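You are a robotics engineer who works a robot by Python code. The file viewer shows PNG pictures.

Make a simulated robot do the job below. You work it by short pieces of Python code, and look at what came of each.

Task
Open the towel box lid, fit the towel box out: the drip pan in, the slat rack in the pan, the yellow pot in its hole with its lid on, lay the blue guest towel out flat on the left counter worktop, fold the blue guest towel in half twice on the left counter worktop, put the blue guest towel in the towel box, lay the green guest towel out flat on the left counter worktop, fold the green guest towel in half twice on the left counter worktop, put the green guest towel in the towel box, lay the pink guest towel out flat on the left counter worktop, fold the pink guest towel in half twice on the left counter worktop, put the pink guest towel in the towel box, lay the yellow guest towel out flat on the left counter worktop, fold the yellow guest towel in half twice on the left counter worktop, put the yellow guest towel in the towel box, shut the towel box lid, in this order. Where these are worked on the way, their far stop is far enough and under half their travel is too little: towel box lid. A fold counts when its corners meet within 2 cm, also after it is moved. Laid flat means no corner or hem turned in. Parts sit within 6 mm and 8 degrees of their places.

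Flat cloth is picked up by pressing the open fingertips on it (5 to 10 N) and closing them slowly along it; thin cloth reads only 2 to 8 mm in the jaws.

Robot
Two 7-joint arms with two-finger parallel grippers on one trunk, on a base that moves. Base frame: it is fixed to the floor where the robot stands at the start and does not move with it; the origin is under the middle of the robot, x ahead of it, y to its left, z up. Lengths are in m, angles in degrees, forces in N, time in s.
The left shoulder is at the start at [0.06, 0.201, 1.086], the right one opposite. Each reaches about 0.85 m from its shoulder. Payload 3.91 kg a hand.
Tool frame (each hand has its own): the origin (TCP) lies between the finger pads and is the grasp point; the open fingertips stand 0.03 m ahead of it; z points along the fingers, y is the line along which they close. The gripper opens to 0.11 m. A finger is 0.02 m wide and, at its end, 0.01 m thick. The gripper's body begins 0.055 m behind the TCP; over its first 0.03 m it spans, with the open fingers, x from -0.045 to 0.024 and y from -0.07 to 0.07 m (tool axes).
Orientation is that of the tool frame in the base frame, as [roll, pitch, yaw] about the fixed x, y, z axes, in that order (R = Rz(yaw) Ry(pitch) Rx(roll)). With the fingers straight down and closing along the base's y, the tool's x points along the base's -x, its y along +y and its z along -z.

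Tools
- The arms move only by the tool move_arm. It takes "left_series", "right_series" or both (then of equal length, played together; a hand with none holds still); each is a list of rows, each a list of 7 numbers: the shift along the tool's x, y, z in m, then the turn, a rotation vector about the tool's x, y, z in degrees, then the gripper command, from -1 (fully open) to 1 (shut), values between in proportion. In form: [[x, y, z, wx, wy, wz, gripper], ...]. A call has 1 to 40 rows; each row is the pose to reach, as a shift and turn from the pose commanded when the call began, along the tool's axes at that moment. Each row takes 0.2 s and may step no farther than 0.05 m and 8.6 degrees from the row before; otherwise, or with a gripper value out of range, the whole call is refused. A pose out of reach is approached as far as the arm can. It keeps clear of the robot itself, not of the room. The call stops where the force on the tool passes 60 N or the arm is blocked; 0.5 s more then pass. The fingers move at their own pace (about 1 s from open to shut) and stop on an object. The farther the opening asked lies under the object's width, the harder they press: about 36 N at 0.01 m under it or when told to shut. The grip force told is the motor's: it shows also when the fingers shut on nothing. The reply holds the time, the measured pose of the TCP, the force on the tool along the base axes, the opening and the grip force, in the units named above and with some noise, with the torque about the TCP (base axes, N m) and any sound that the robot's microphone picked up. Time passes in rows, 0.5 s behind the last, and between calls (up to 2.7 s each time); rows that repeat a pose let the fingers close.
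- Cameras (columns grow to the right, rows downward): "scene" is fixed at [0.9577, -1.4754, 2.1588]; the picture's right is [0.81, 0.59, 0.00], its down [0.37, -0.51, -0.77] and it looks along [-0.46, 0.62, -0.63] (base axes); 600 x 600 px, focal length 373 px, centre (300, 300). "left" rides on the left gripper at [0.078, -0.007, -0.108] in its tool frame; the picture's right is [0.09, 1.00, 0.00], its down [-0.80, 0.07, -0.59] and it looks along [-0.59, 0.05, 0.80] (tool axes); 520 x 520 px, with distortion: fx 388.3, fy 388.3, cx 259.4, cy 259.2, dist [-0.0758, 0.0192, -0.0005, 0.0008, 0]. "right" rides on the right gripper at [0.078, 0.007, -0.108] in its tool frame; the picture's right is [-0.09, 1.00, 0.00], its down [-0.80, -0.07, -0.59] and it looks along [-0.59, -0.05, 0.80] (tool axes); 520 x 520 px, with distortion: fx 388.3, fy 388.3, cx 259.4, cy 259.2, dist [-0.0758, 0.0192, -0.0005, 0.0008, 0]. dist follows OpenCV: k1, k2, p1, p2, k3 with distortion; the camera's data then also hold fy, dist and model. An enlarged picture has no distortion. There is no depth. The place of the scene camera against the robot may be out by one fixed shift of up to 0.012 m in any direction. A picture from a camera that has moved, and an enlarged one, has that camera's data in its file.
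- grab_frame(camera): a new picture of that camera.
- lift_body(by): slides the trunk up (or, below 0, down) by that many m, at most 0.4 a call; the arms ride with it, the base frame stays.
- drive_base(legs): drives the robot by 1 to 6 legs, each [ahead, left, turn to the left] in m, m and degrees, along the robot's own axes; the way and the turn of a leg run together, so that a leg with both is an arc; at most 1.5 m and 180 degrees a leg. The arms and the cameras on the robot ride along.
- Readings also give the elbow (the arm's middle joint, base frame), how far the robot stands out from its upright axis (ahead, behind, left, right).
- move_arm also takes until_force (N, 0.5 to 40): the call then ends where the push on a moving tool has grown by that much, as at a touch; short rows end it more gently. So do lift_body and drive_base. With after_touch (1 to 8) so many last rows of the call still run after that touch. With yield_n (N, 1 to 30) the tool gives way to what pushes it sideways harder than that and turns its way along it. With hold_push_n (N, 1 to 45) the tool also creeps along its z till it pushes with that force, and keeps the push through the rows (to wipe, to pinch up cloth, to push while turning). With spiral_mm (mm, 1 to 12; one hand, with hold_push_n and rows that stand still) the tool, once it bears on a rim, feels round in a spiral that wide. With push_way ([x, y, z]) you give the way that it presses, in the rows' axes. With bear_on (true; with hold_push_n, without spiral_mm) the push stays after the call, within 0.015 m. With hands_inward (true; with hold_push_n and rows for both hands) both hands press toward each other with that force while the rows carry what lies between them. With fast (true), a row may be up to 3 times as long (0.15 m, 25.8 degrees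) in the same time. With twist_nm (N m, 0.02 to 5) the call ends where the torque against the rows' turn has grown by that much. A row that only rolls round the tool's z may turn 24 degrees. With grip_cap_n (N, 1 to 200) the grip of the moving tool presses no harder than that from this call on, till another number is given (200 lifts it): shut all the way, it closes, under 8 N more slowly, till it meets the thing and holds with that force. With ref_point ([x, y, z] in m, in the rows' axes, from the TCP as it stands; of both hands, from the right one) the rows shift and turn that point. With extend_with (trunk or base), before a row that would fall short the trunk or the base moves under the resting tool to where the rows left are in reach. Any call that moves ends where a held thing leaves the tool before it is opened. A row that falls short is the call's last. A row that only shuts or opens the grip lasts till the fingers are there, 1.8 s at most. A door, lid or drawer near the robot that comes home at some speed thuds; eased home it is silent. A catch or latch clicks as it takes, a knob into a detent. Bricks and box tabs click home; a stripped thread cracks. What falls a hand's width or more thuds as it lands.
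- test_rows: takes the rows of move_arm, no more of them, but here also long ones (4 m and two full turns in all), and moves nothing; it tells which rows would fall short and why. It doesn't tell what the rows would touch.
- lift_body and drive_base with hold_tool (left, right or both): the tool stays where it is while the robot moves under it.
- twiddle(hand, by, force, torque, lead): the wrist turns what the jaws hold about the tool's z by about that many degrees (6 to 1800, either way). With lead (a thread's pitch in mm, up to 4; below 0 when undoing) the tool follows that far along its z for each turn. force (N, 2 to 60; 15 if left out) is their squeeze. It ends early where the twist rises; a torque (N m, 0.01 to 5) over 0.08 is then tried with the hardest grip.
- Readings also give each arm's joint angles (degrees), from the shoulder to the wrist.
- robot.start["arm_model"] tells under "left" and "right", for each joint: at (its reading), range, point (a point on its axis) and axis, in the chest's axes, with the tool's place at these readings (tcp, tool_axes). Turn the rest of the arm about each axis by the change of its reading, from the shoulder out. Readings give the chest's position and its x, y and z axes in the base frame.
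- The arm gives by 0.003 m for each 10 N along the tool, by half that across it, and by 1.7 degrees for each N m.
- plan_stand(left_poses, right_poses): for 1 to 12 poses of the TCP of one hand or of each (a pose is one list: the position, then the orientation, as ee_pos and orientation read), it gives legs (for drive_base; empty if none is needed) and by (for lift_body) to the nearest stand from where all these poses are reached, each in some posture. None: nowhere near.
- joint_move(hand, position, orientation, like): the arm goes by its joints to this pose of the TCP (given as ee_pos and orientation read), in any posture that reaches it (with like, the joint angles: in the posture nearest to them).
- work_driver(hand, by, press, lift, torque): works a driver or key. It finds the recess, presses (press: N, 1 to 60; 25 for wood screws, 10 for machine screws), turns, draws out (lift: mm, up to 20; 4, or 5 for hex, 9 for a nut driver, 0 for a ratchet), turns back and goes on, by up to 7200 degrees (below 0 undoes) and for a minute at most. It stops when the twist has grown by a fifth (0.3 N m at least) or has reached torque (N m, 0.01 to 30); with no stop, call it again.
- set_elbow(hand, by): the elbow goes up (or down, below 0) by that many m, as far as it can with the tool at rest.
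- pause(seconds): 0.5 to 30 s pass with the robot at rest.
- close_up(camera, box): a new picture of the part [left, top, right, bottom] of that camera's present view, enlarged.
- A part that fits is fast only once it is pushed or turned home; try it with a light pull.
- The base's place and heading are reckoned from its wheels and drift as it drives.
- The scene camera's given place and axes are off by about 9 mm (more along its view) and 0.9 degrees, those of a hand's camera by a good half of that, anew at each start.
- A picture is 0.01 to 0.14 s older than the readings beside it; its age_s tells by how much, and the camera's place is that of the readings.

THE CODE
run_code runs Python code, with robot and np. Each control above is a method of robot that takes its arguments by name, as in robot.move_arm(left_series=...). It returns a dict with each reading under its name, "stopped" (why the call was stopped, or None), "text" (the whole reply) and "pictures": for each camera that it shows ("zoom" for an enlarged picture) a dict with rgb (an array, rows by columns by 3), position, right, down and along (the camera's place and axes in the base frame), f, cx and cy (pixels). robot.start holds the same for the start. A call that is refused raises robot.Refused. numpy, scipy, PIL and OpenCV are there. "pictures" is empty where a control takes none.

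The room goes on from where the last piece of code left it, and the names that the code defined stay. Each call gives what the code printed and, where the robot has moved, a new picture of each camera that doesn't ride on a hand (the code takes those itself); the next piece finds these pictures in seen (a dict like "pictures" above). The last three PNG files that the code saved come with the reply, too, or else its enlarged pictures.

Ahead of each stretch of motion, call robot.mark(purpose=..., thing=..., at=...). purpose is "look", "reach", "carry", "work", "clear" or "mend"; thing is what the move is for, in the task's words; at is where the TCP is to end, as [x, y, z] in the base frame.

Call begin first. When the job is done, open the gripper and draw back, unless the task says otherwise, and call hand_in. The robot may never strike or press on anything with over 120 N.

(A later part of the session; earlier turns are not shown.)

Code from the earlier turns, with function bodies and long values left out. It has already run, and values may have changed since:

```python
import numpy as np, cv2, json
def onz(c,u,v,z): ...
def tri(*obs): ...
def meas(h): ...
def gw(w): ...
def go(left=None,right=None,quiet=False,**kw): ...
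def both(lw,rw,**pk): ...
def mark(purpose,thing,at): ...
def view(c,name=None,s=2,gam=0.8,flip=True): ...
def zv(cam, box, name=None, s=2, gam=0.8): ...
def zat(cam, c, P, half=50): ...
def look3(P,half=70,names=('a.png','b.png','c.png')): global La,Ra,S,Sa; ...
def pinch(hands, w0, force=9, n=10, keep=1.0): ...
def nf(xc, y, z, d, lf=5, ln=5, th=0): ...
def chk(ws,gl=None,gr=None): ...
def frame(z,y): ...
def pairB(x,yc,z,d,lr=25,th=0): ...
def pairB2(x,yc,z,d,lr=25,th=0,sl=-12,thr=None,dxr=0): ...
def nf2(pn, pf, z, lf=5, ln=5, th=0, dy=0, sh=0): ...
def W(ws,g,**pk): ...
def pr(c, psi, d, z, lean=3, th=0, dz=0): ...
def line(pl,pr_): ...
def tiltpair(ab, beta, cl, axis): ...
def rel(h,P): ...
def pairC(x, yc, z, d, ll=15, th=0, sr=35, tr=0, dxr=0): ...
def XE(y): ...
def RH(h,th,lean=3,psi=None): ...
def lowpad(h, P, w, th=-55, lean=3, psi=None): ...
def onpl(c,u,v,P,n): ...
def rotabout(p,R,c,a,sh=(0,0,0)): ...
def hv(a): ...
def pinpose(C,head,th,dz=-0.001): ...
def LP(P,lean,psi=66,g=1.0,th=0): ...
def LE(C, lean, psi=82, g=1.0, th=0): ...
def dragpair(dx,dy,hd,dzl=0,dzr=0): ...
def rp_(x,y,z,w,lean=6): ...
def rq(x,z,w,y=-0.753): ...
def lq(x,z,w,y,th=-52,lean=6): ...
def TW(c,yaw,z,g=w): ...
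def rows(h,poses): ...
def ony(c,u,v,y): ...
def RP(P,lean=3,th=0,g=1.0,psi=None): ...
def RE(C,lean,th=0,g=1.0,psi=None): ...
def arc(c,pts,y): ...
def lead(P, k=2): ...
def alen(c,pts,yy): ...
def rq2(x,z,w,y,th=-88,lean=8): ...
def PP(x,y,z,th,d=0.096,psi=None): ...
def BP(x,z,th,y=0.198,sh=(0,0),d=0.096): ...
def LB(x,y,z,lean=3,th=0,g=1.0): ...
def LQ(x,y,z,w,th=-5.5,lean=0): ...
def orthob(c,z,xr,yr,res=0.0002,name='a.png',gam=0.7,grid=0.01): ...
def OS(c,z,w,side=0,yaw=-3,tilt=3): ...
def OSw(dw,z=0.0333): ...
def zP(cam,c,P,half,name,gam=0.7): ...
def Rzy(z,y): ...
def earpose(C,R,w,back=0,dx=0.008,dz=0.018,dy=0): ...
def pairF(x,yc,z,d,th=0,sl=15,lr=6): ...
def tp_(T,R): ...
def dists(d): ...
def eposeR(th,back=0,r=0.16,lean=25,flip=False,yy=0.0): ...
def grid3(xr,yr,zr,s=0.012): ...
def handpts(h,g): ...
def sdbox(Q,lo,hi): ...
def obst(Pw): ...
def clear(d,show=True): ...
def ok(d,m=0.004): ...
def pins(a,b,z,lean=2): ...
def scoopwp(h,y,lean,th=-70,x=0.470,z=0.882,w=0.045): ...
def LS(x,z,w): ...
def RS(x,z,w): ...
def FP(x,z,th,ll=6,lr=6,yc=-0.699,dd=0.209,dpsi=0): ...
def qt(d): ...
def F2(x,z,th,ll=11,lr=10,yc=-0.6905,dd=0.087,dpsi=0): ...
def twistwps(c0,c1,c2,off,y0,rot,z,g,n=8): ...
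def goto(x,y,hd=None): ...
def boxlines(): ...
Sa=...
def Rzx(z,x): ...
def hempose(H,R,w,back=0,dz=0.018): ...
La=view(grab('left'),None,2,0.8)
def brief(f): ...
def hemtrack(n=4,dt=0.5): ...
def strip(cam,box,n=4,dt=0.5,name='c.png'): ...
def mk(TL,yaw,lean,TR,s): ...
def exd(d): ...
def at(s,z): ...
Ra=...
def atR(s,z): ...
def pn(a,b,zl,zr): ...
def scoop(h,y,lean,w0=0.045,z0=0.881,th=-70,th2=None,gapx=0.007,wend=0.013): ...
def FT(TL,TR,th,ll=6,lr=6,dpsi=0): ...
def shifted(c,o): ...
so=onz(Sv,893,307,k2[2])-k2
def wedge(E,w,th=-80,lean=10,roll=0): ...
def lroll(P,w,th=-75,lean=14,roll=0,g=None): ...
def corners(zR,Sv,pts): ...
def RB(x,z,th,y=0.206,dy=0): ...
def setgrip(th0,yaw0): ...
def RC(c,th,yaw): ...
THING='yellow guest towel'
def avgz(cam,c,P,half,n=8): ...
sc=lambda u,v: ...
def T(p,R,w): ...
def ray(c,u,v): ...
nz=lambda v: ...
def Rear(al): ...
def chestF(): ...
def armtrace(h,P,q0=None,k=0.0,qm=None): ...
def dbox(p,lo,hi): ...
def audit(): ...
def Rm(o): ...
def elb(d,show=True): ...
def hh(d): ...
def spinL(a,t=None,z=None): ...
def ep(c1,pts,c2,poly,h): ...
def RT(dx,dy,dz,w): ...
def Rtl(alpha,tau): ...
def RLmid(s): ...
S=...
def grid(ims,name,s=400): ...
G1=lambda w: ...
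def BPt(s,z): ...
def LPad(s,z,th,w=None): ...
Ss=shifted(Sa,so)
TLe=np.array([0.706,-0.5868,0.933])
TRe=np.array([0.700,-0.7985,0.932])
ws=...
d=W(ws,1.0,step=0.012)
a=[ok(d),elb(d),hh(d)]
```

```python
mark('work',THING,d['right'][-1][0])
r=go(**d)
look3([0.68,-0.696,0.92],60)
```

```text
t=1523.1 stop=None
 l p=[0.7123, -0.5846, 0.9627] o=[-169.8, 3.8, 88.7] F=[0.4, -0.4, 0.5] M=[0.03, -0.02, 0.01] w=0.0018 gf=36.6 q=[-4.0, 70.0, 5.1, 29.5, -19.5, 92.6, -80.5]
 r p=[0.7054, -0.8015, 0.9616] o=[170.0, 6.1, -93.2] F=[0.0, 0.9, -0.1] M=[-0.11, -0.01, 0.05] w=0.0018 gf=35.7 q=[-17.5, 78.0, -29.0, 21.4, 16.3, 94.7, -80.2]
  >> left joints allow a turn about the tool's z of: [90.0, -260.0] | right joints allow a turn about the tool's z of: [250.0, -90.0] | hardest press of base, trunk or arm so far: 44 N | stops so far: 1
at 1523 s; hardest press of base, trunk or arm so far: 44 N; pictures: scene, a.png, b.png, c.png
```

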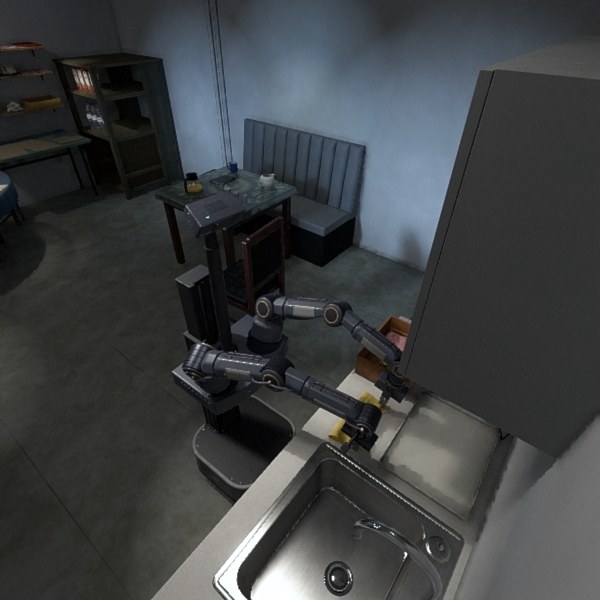

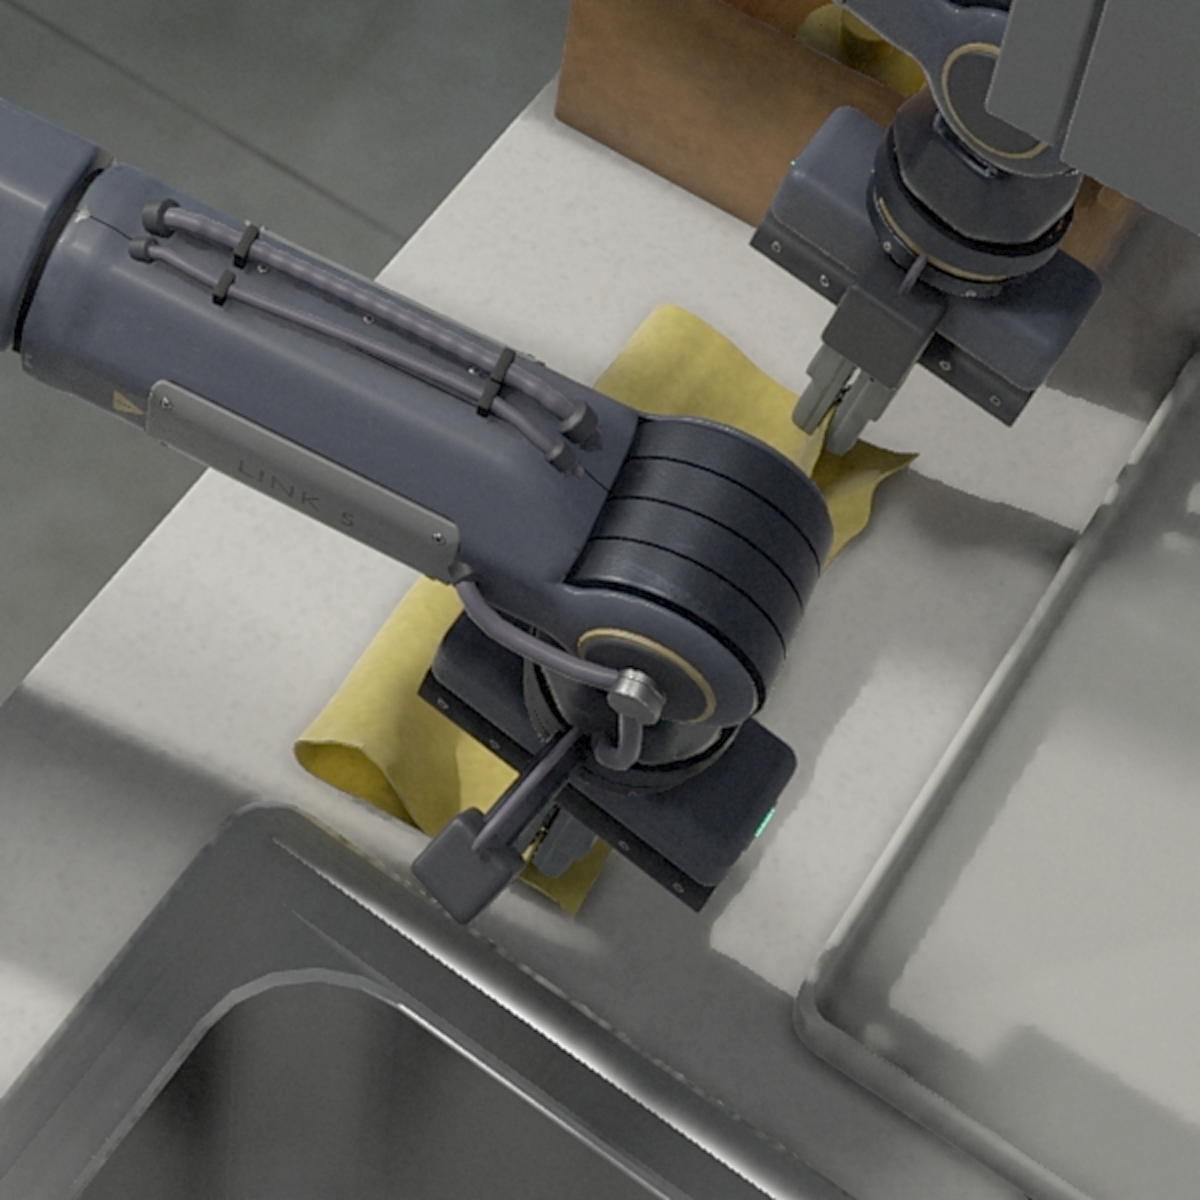

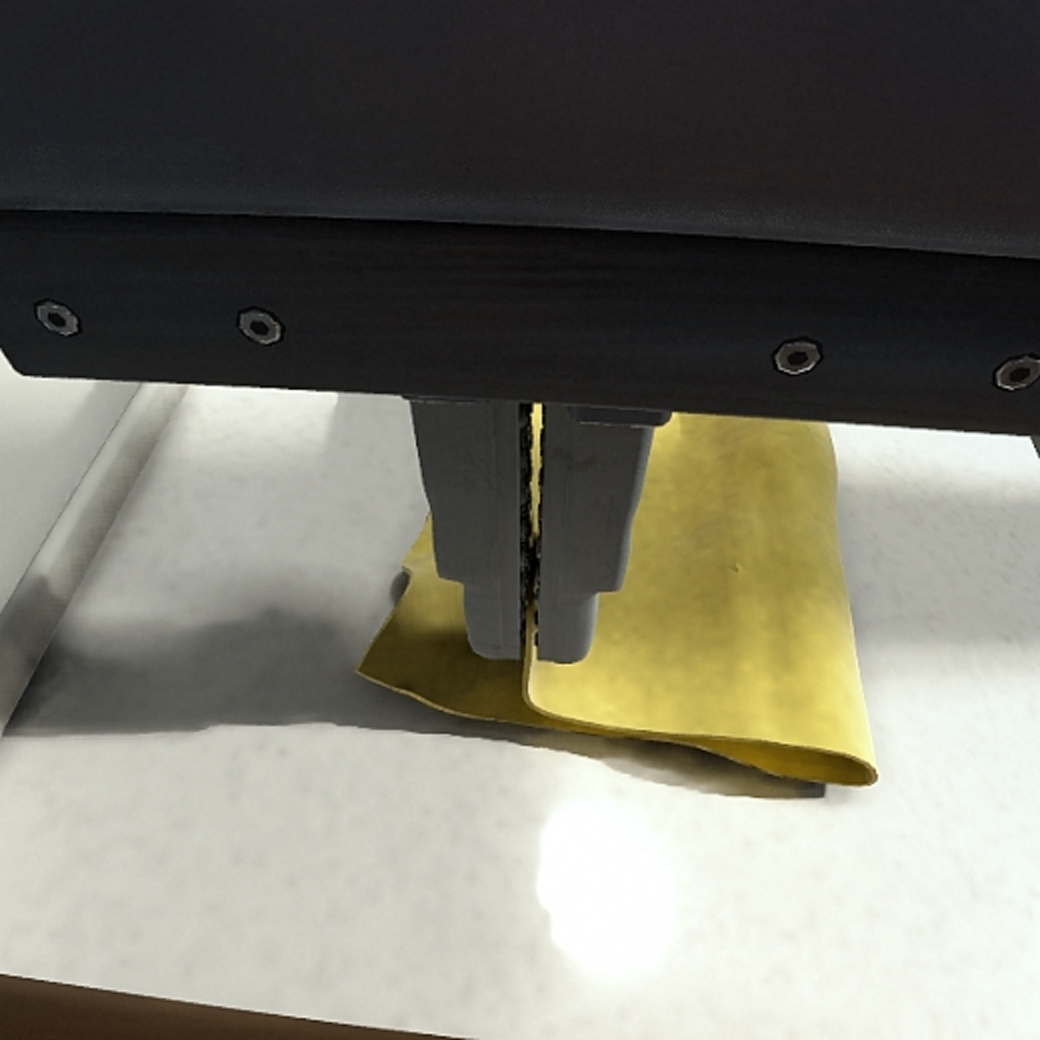

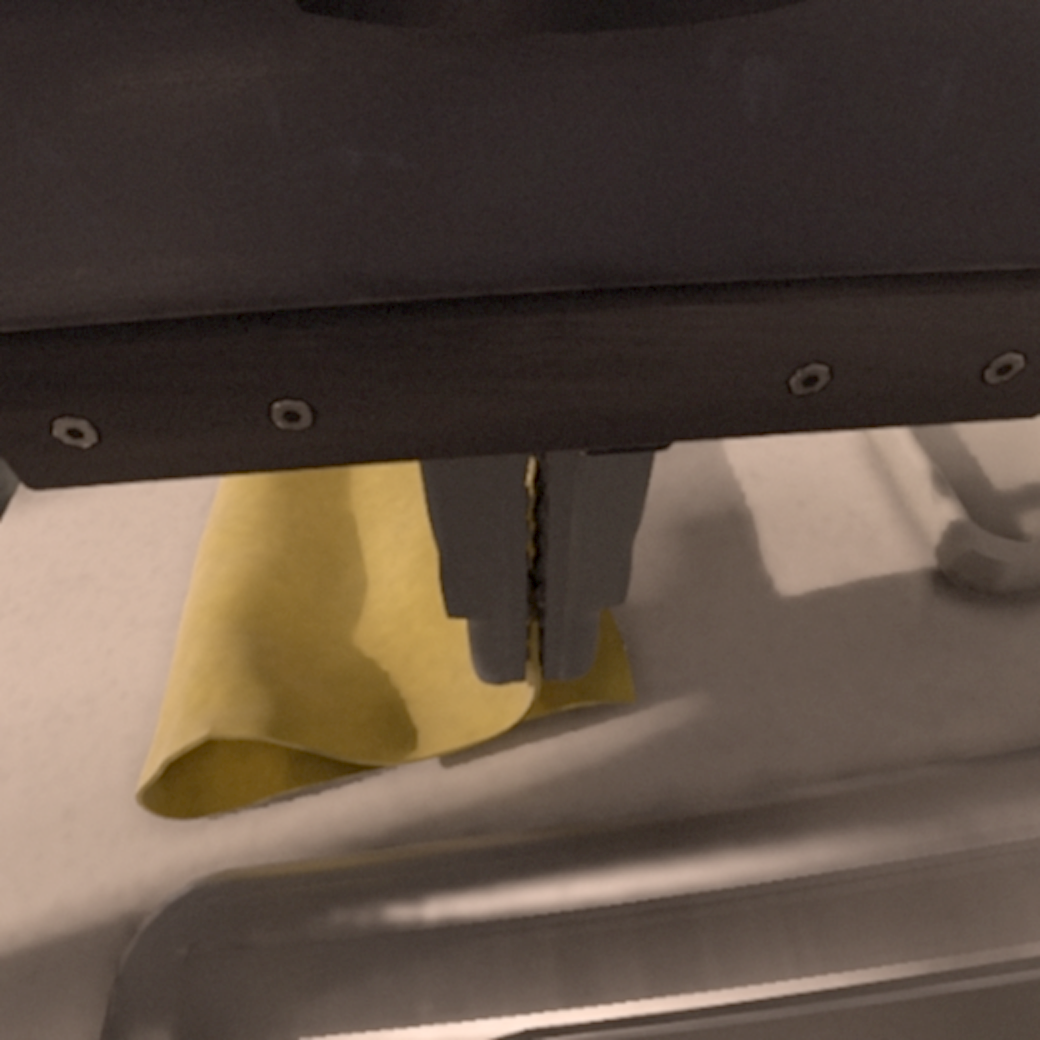

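```python
Ss=shifted(Sa,so)
print('FL',tri((La,356,671),(Ss,918,454)),onz(La,356,671,0.92))
print('FR',tri((Ra,636,703),(Ss,575,917)),onz(Ra,636,703,0.911))
print('noseL',tri((La,872,765),(Ss,662,306)))
print('noseR',tri((Ra,138,797),(Ss,295,747)))
print('topR',tri((Ra,213,738),(Ss,360,747)))
for h in ('left','right'):
    p,R=meas(h); print(h,(p+0.03*R[:,2]).round(4))
def prof(c,pts,y):
    P=np.array([ony(c,u,v,y) for u,v in pts]); print(P[:,[0,2]].round(4).tolist()); return np.linalg.norm(np.diff(P,axis=0),axis=1).sum()
for y in (-0.574,-0.578):
    print('L up',prof(La,[(530,590),(527,660),(526,700),(545,712),(600,727),(700,737),(790,744),(860,757),(877,775)],y))
    print('L lo',prof(La,[(877,775),(865,784),(790,778),(720,757),(640,737),(530,724),(450,713),(410,696),(356,671)],y))
for y in (-0.808,-0.812):
    print('R up',prof(Ra,[(535,620),(538,680),(525,715),(490,742),(420,760),(370,765),(310,750),(260,739),(213,738),(170,762),(138,797)],y))
    print('R lo',prof(Ra,[(138,797),(160,815),(205,816),(290,792),(380,767),(520,720),(590,702),(636,703)],y))
zv('left',[330,540,630,800],'a.png',2,0.7)
zv('right',[400,560,680,800],'b.png',2,0.7)
```

```text
FL (array([ 0.7409, -0.5728,  0.9266]), [0.0005, 0.0005]) [ 0.7408 -0.5763  0.92  ]
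FR (array([ 0.7209, -0.7942,  0.8885]), [0.0007, 0.0007]) [ 0.7199 -0.8054  0.911 ]
noseL (array([ 0.6286, -0.5682,  0.9232]), [0.0007, 0.0007])
noseR (array([ 0.6157, -0.817 ,  0.9294]), [0.003, 0.003])
topR (array([ 0.6383, -0.8128,  0.943 ]), [0.001, 0.001])
left [ 0.7069 -0.5864  0.9332]
right [ 0.7004 -0.7981  0.9322]
[[0.7125, 0.9613], [0.7085, 0.9383], [0.7055, 0.9219], [0.7006, 0.9176], [0.6875, 0.9138], [0.6651, 0.915], [0.6446, 0.9169], [0.626, 0.9145], [0.6166, 0.9059]]
L up 0.13455256917914868
[[0.6166, 0.9059], [0.6164, 0.9], [0.6357, 0.8987], [0.6567, 0.906], [0.6777, 0.9114], [0.7025, 0.911], [0.7201, 0.9112], [0.7291, 0.9167], [0.7405, 0.9245]]
L lo 0.13588378113917562
[[0.7115, 0.9555], [0.7073, 0.9313], [0.7042, 0.9141], [0.699, 0.9095], [0.6852, 0.9055], [0.6615, 0.9068], [0.6399, 0.9087], [0.6204, 0.9062], [0.6104, 0.8972]]
L up 0.14188401390886407
[[0.6104, 0.8972], [0.6102, 0.8909], [0.6306, 0.8896], [0.6527, 0.8972], [0.6748, 0.9029], [0.701, 0.9025], [0.7195, 0.9028], [0.7291, 0.9086], [0.7411, 0.9167]]
L lo 0.14328776039549296
[[0.7042, 0.9536], [0.7012, 0.9335], [0.6962, 0.9208], [0.6867, 0.9122], [0.6703, 0.9105], [0.6595, 0.9129], [0.6503, 0.9246], [0.6429, 0.933], [0.6347, 0.937], [0.622, 0.9311], [0.6074, 0.919]]
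R up 0.14259483083841373
[[0.6074, 0.919], [0.6068, 0.9086], [0.6156, 0.9038], [0.6385, 0.9076], [0.6612, 0.911], [0.6948, 0.9191], [0.7102, 0.9205], [0.7197, 0.9158]]
R lo 0.12722310926924027
[[0.7046, 0.9593], [0.7018, 0.9401], [0.697, 0.9281], [0.688, 0.9199], [0.6724, 0.9183], [0.6621, 0.9205], [0.6534, 0.9317], [0.6464, 0.9397], [0.6385, 0.9435], [0.6265, 0.9379], [0.6126, 0.9264]]
R up 0.1355178342848
[[0.6126, 0.9264], [0.612, 0.9165], [0.6204, 0.9119], [0.6422, 0.9155], [0.6637, 0.9188], [0.6957, 0.9265], [0.7103, 0.9278], [0.7193, 0.9234]]
R lo 0.12090901288478788
at 1523 s; hardest press of base, trunk or arm so far: 44 N; pictures: a.png, b.png
```

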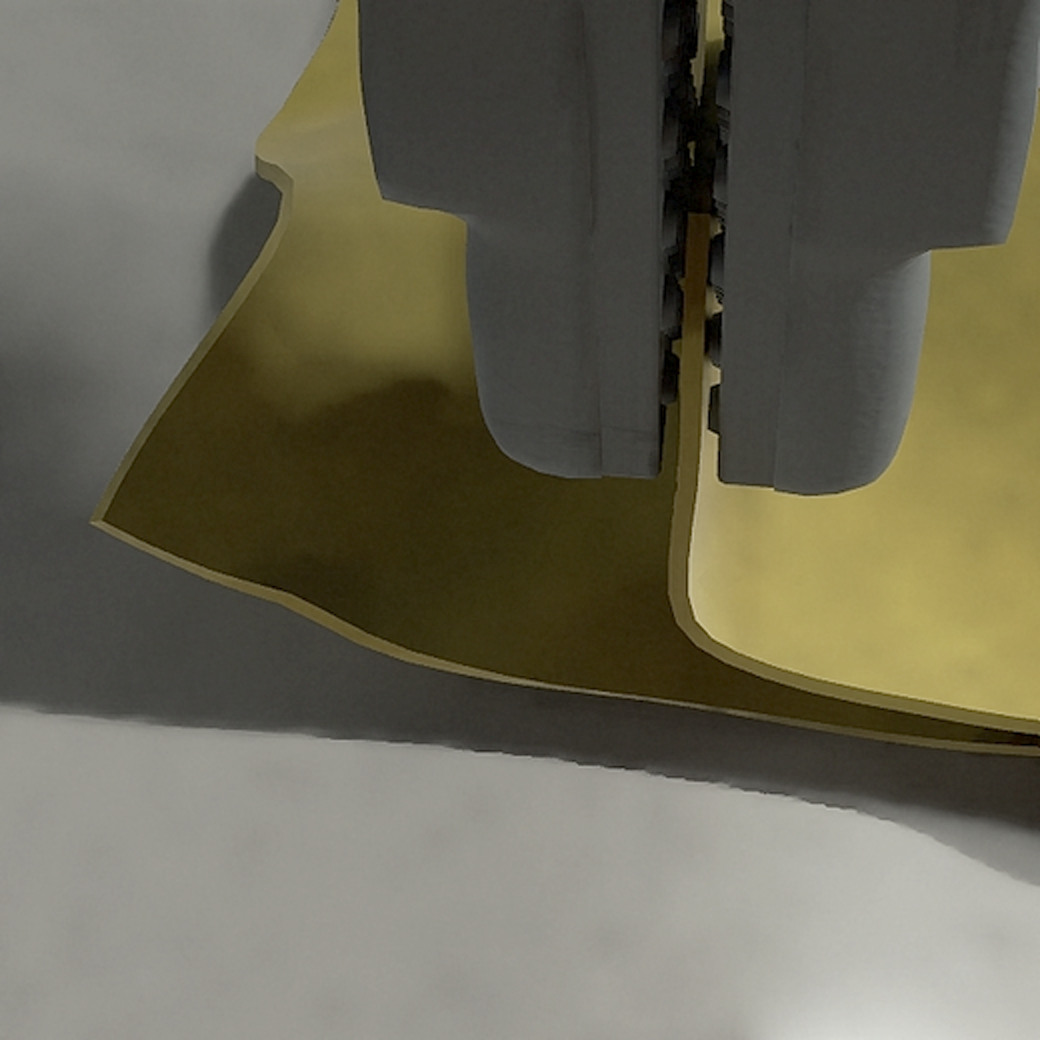

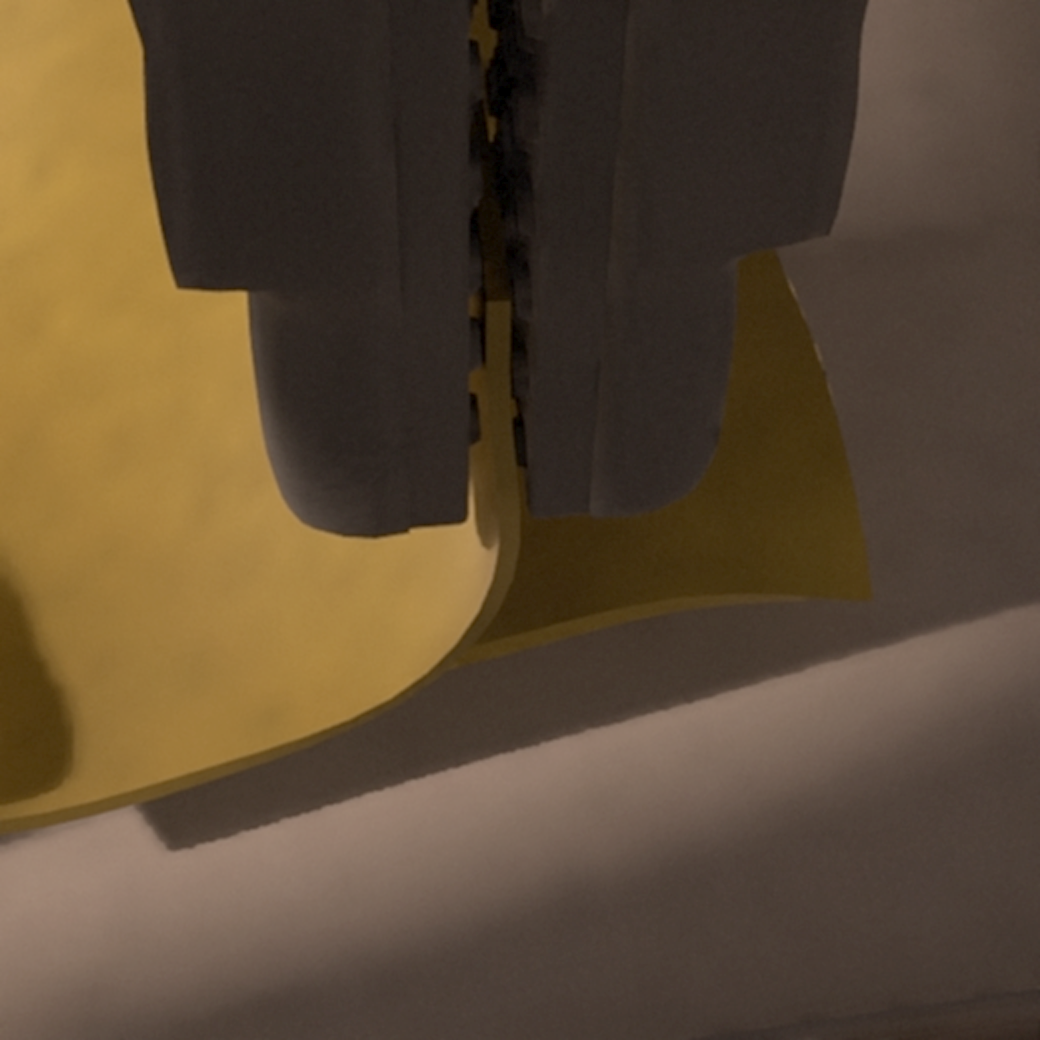

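```python
(pl,Rl),(pr2,Rr)=FT(TLe+[0.001,0,0.003],TRe+[-0.002,0,0],10,4,6,0)
d=dict(left=[(pl,Rl,gw(0.056))]*3,right=[(pr2,Rr,gw(0.026))]*3)
print(ok(d))
mark('clear',THING,pr2)
r=go(**d)
look3([0.68,-0.696,0.92],60)
```

```text
clearance mm: l fingers-counter 21 (row 0), r fingers-counter 20 (row 0)
every row is in reach
True
t=1524.3 stop=None
 l p=[0.7129, -0.5844, 0.9651] o=[-169.8, 3.9, 88.7] F=[0.5, 0.0, 0.9] M=[-0.01, 0.02, 0.02] w=0.0558 gf=0.1 q=[-4.0, 70.1, 5.1, 28.8, -19.4, 93.2, -80.7]
 r p=[0.7029, -0.8016, 0.9615] o=[169.9, 6.0, -93.2] F=[0.3, 0.8, -0.1] M=[-0.11, 0.06, 0.04] w=0.0259 gf=0.1 q=[-18.0, 77.2, -29.0, 23.4, 16.2, 93.8, -80.4]
  >> left joints allow a turn about the tool's z of: [90.0, -260.0] | right joints allow a turn about the tool's z of: [250.0, -90.0] | hardest press of base, trunk or arm so far: 44 N | stops so far: 1
at 1524 s; hardest press of base, trunk or arm so far: 44 N; pictures: scene, a.png, b.png, c.png
```

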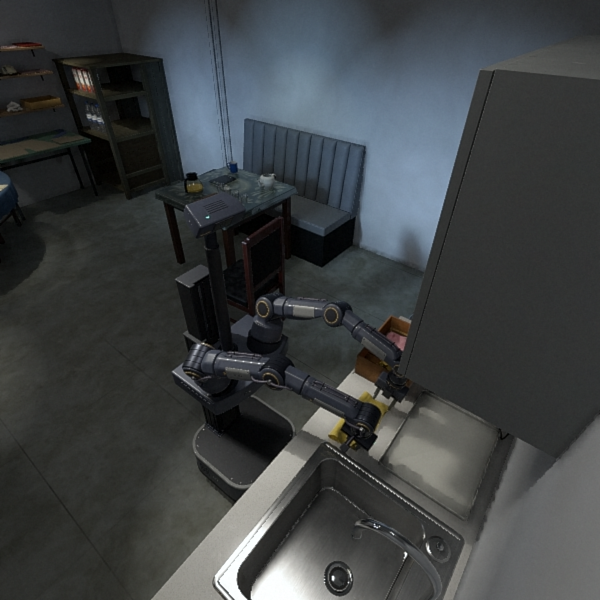

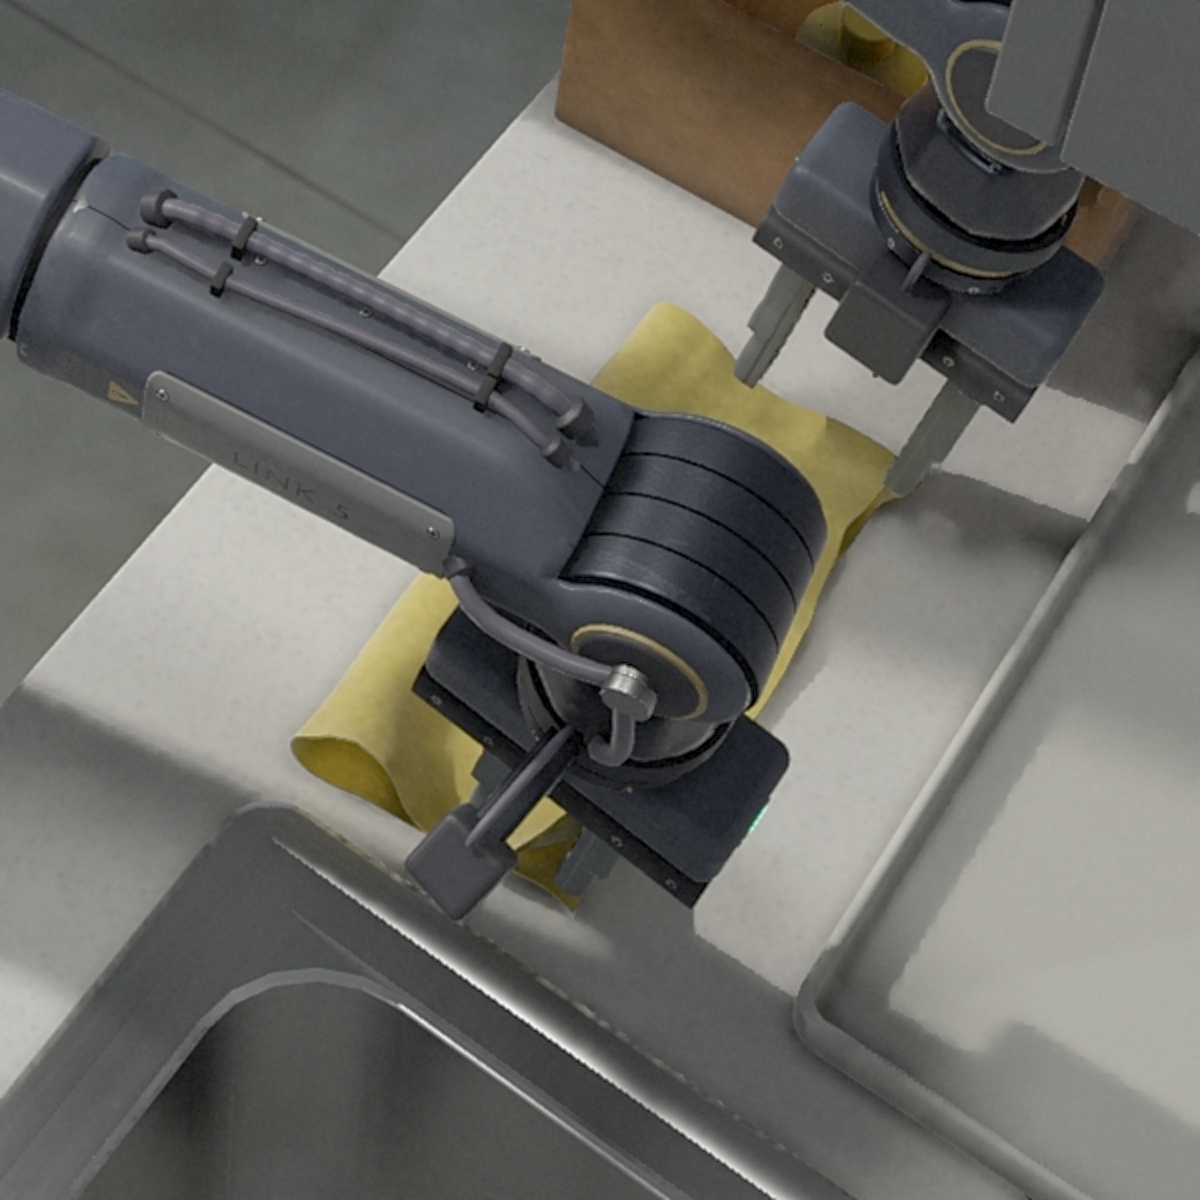

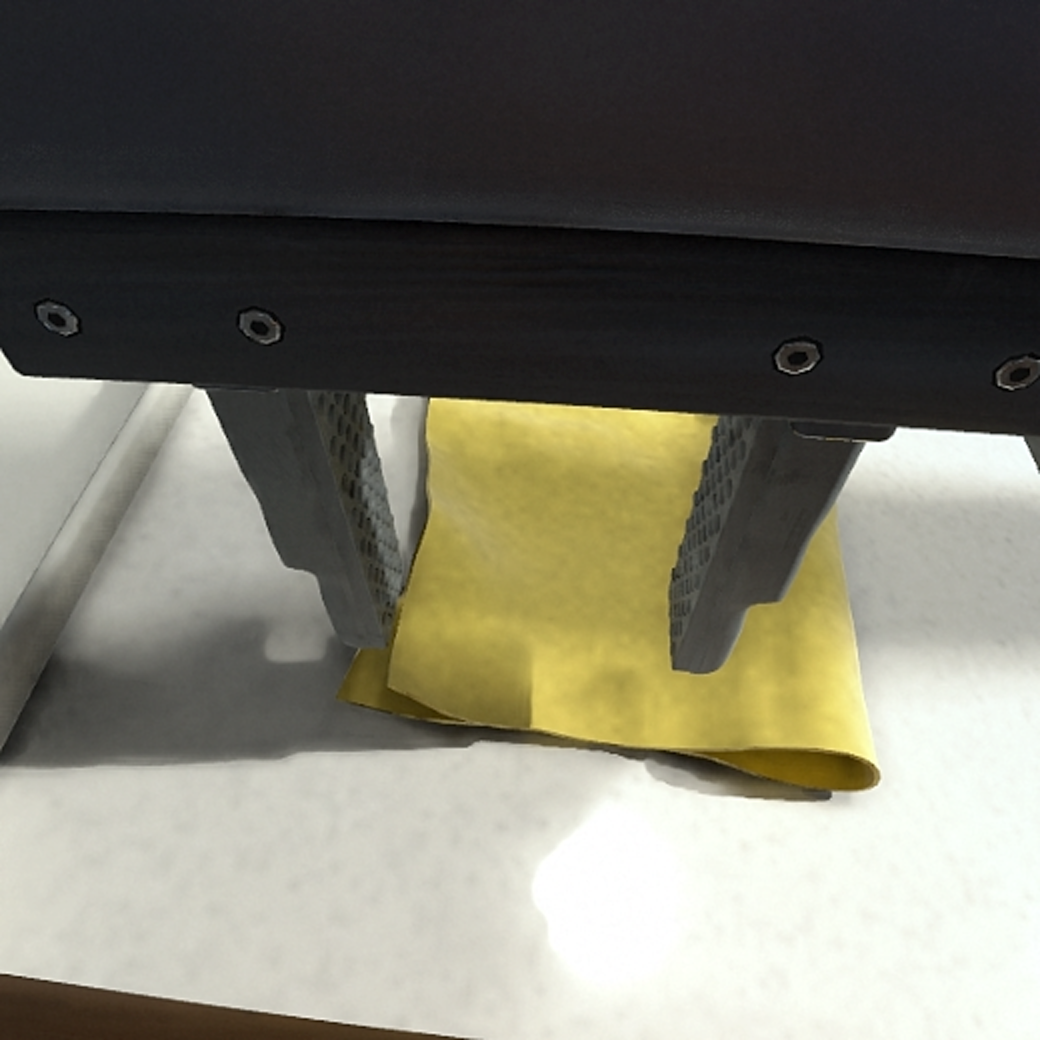

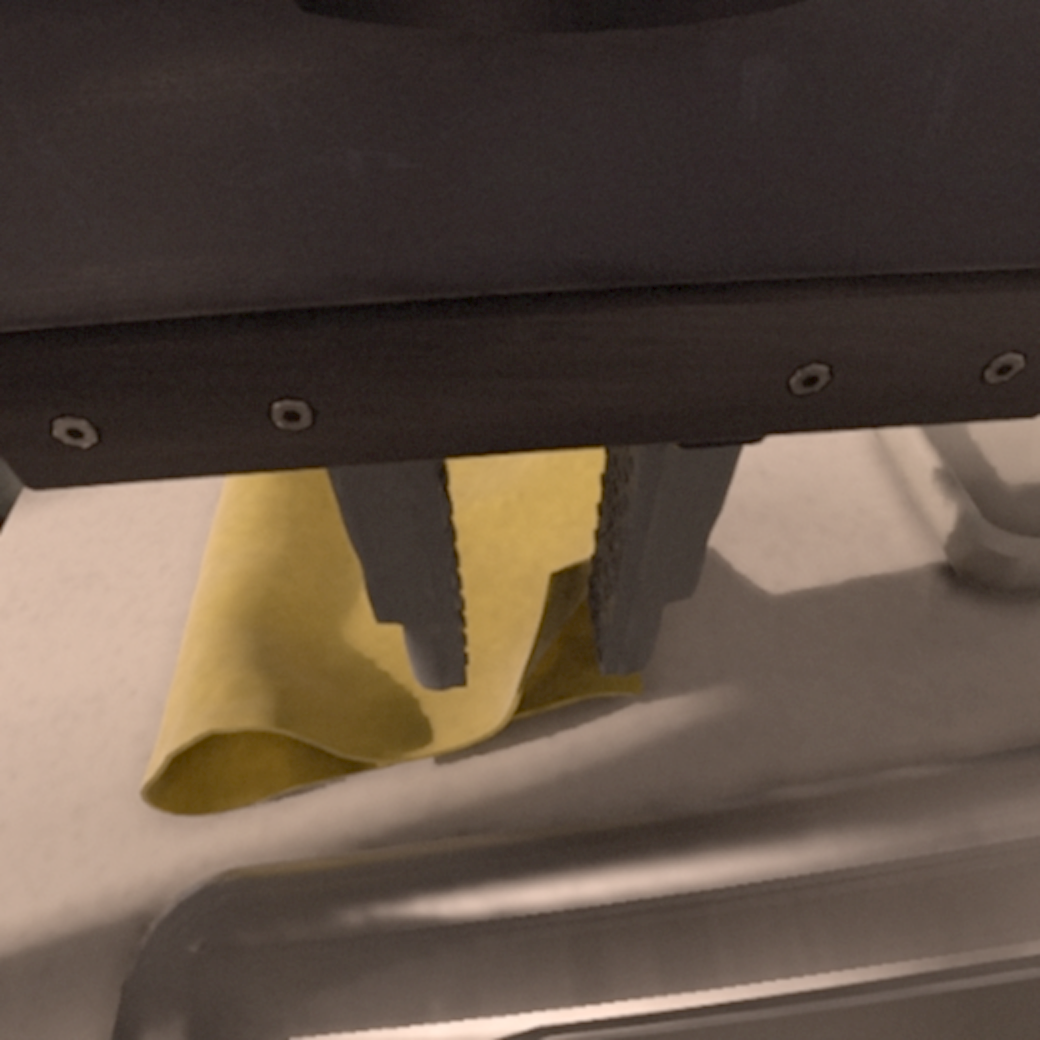

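```python
for z in (0.915,0.92,0.925,0.93): print(z,'NL',onz(La,388,686,z).round(4),'FL',onz(La,336,698,z).round(4))
for y in (-0.80,-0.805,-0.81): print(y,'NR',ony(Ra,551,575,y).round(4),ony(Ra,515,705,y).round(4))
zv('left',[290,560,570,840],'a.png',2,0.6)
zv('right',[420,520,680,780],'b.png',2,0.6)
z=zat('scene',S,[0.71,-0.805,0.925],12); Sv=view(z,'c.png',2,0.6,flip=False)
```

```text
0.915 NL [ 0.7345 -0.5774  0.915 ] FL [ 0.7448 -0.573   0.915 ]
0.92 NL [ 0.7344 -0.5749  0.92  ] FL [ 0.7443 -0.5706  0.92  ]
0.925 NL [ 0.7343 -0.5724  0.925 ] FL [ 0.7439 -0.5683  0.925 ]
0.93 NL [ 0.7341 -0.5699  0.93  ] FL [ 0.7434 -0.5659  0.93  ]
-0.8 NR [ 0.7061 -0.8     0.9548] [ 0.6907 -0.8     0.9112]
-0.805 NR [ 0.7063 -0.805   0.9611] [ 0.6918 -0.805   0.9199]
-0.81 NR [ 0.7066 -0.81    0.9674] [ 0.6929 -0.81    0.9287]
at 1524 s; hardest press of base, trunk or arm so far: 44 N; pictures: a.png, b.png, c.png
```

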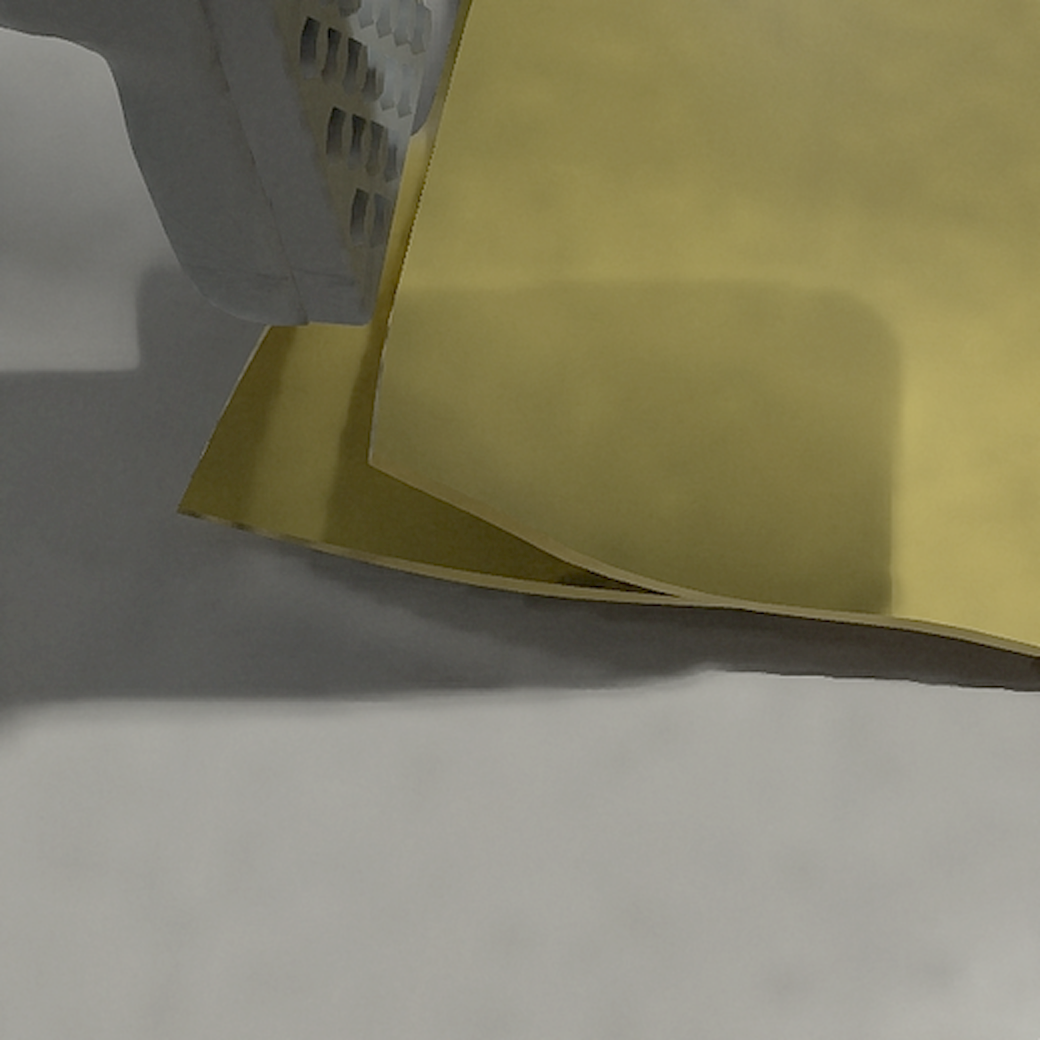

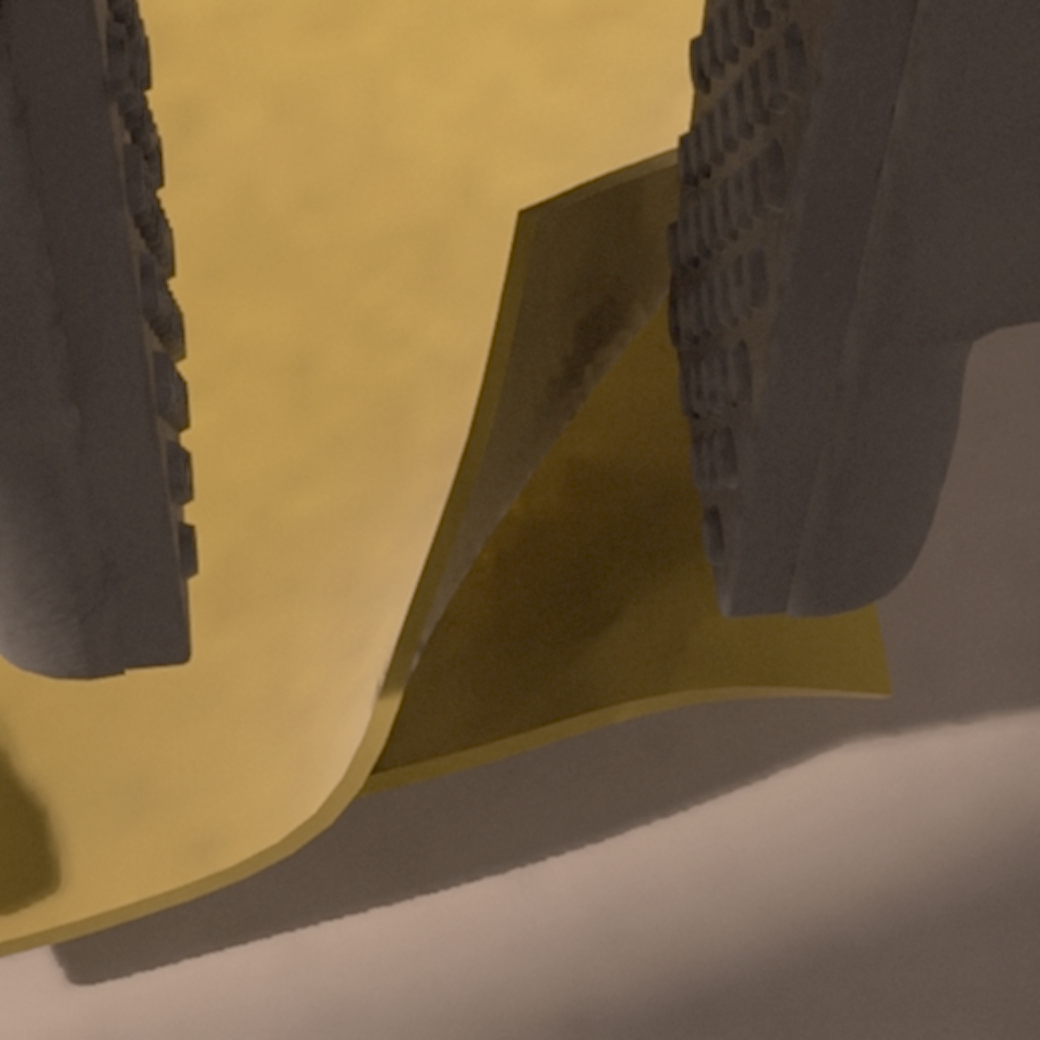

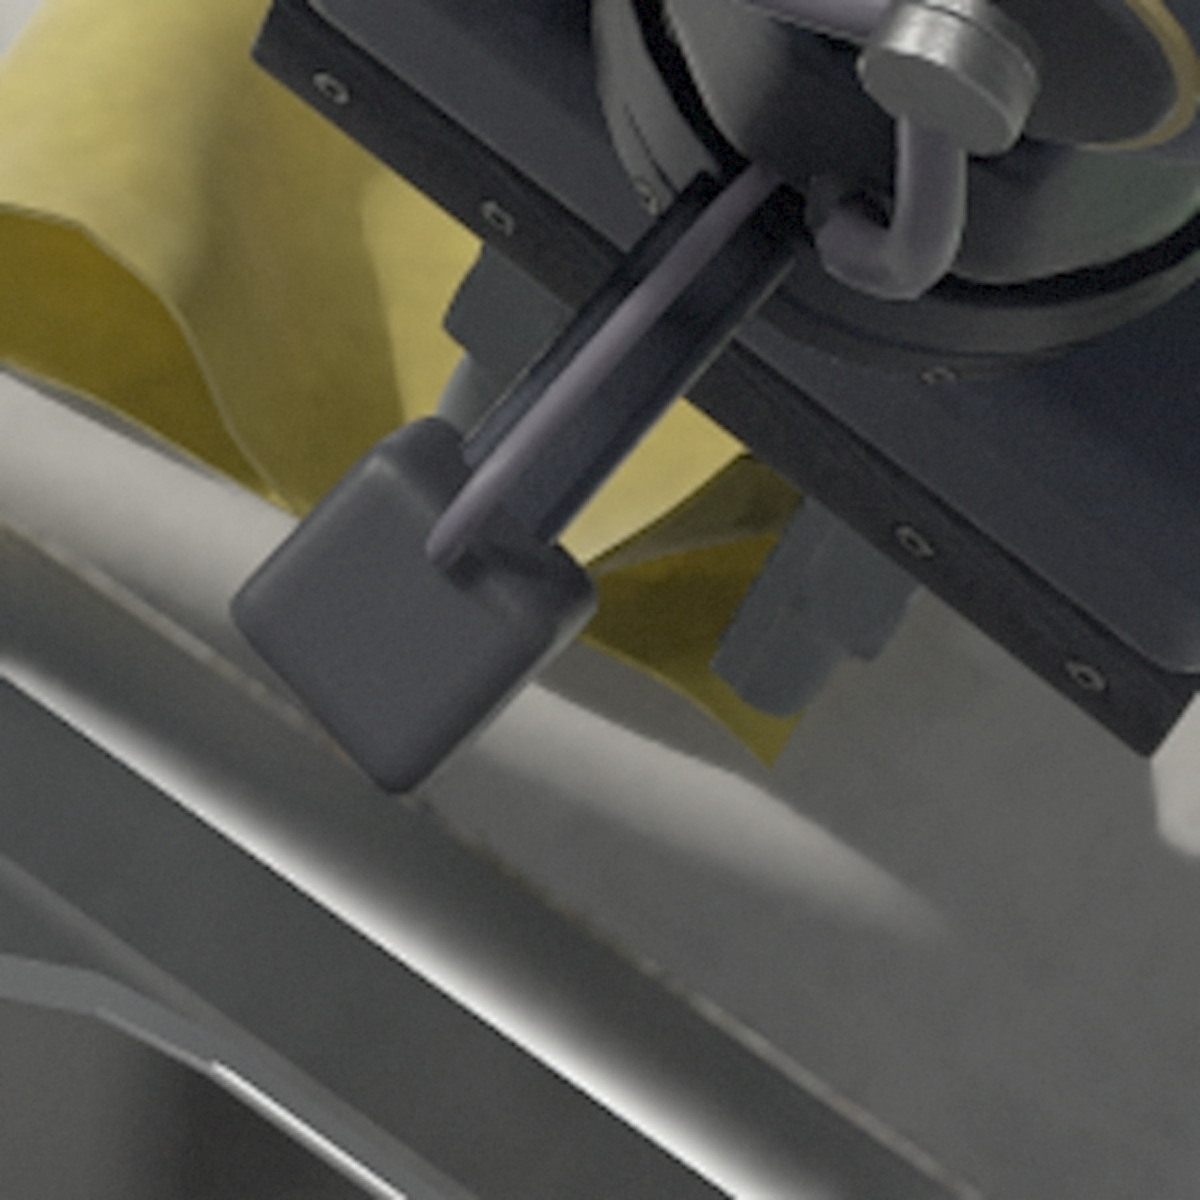

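```python
w1=FT(TLe+[-0.002,-0.003,0.022],TRe+[-0.004,0,0.016],8,4,6,0)
w2=FT(TLe+[-0.018,-0.012,0.05],TRe+[-0.018,0,0.05],4,3,6,0)
lw=[(w1[0][0],w1[0][1],gw(0.06)),(w2[0][0],w2[0][1],gw(0.07))]
rw=[(w1[1][0],w1[1][1],gw(0.026)),(w2[1][0],w2[1][1],gw(0.026))]
d=both(lw,rw,step=0.012)
a=[ok(d),elb(d),hh(d)]; print(a,len(d['left']))
if all(a):
    mark('clear',THING,d['right'][-1][0])
    r=go(**d)
    look3([0.68,-0.696,0.92],60)
```

```text
clearance mm: all over 25
every row is in reach
left arm clear 22 mm (lid, row 0) q end [ -7.  58.   4.  46. -19.  84. -77.] elbow [array([ 0.41, -0.5 ,  1.27]), array([ 0.41, -0.5 ,  1.27])]
right arm clear 207 mm (counter, row 0) q end [-21.  63. -18.  41.   3.  83. -78.] elbow [array([ 0.39, -0.86,  1.26]), array([ 0.39, -0.88,  1.26])]
hands apart 117 mm (row 5)
[True, np.True_, np.True_] 6
t=1526.6 stop=None
 l p=[0.6906, -0.5967, 1.0127] o=[-175.7, 2.8, 87.9] F=[0.5, -0.1, 0.8] M=[0.01, 0.05, 0.02] w=0.0698 gf=0.0 q=[-7.0, 57.4, 4.9, 46.4, -20.5, 84.1, -76.0]
 r p=[0.6847, -0.8012, 1.0121] o=[175.9, 6.0, -92.6] F=[0.0, 0.6, 0.0] M=[-0.06, 0.02, 0.02] w=0.0259 gf=0.2 q=[-25.9, 65.0, -32.8, 41.7, 16.4, 84.2, -82.6]
  >> left joints allow a turn about the tool's z of: [100.0, -270.0] | right joints allow a turn about the tool's z of: [270.0, -100.0] | hardest press of base, trunk or arm so far: 44 N | stops so far: 1
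at 1527 s; hardest press of base, trunk or arm so far: 44 N; pictures: scene, a.png, b.png, c.png
```

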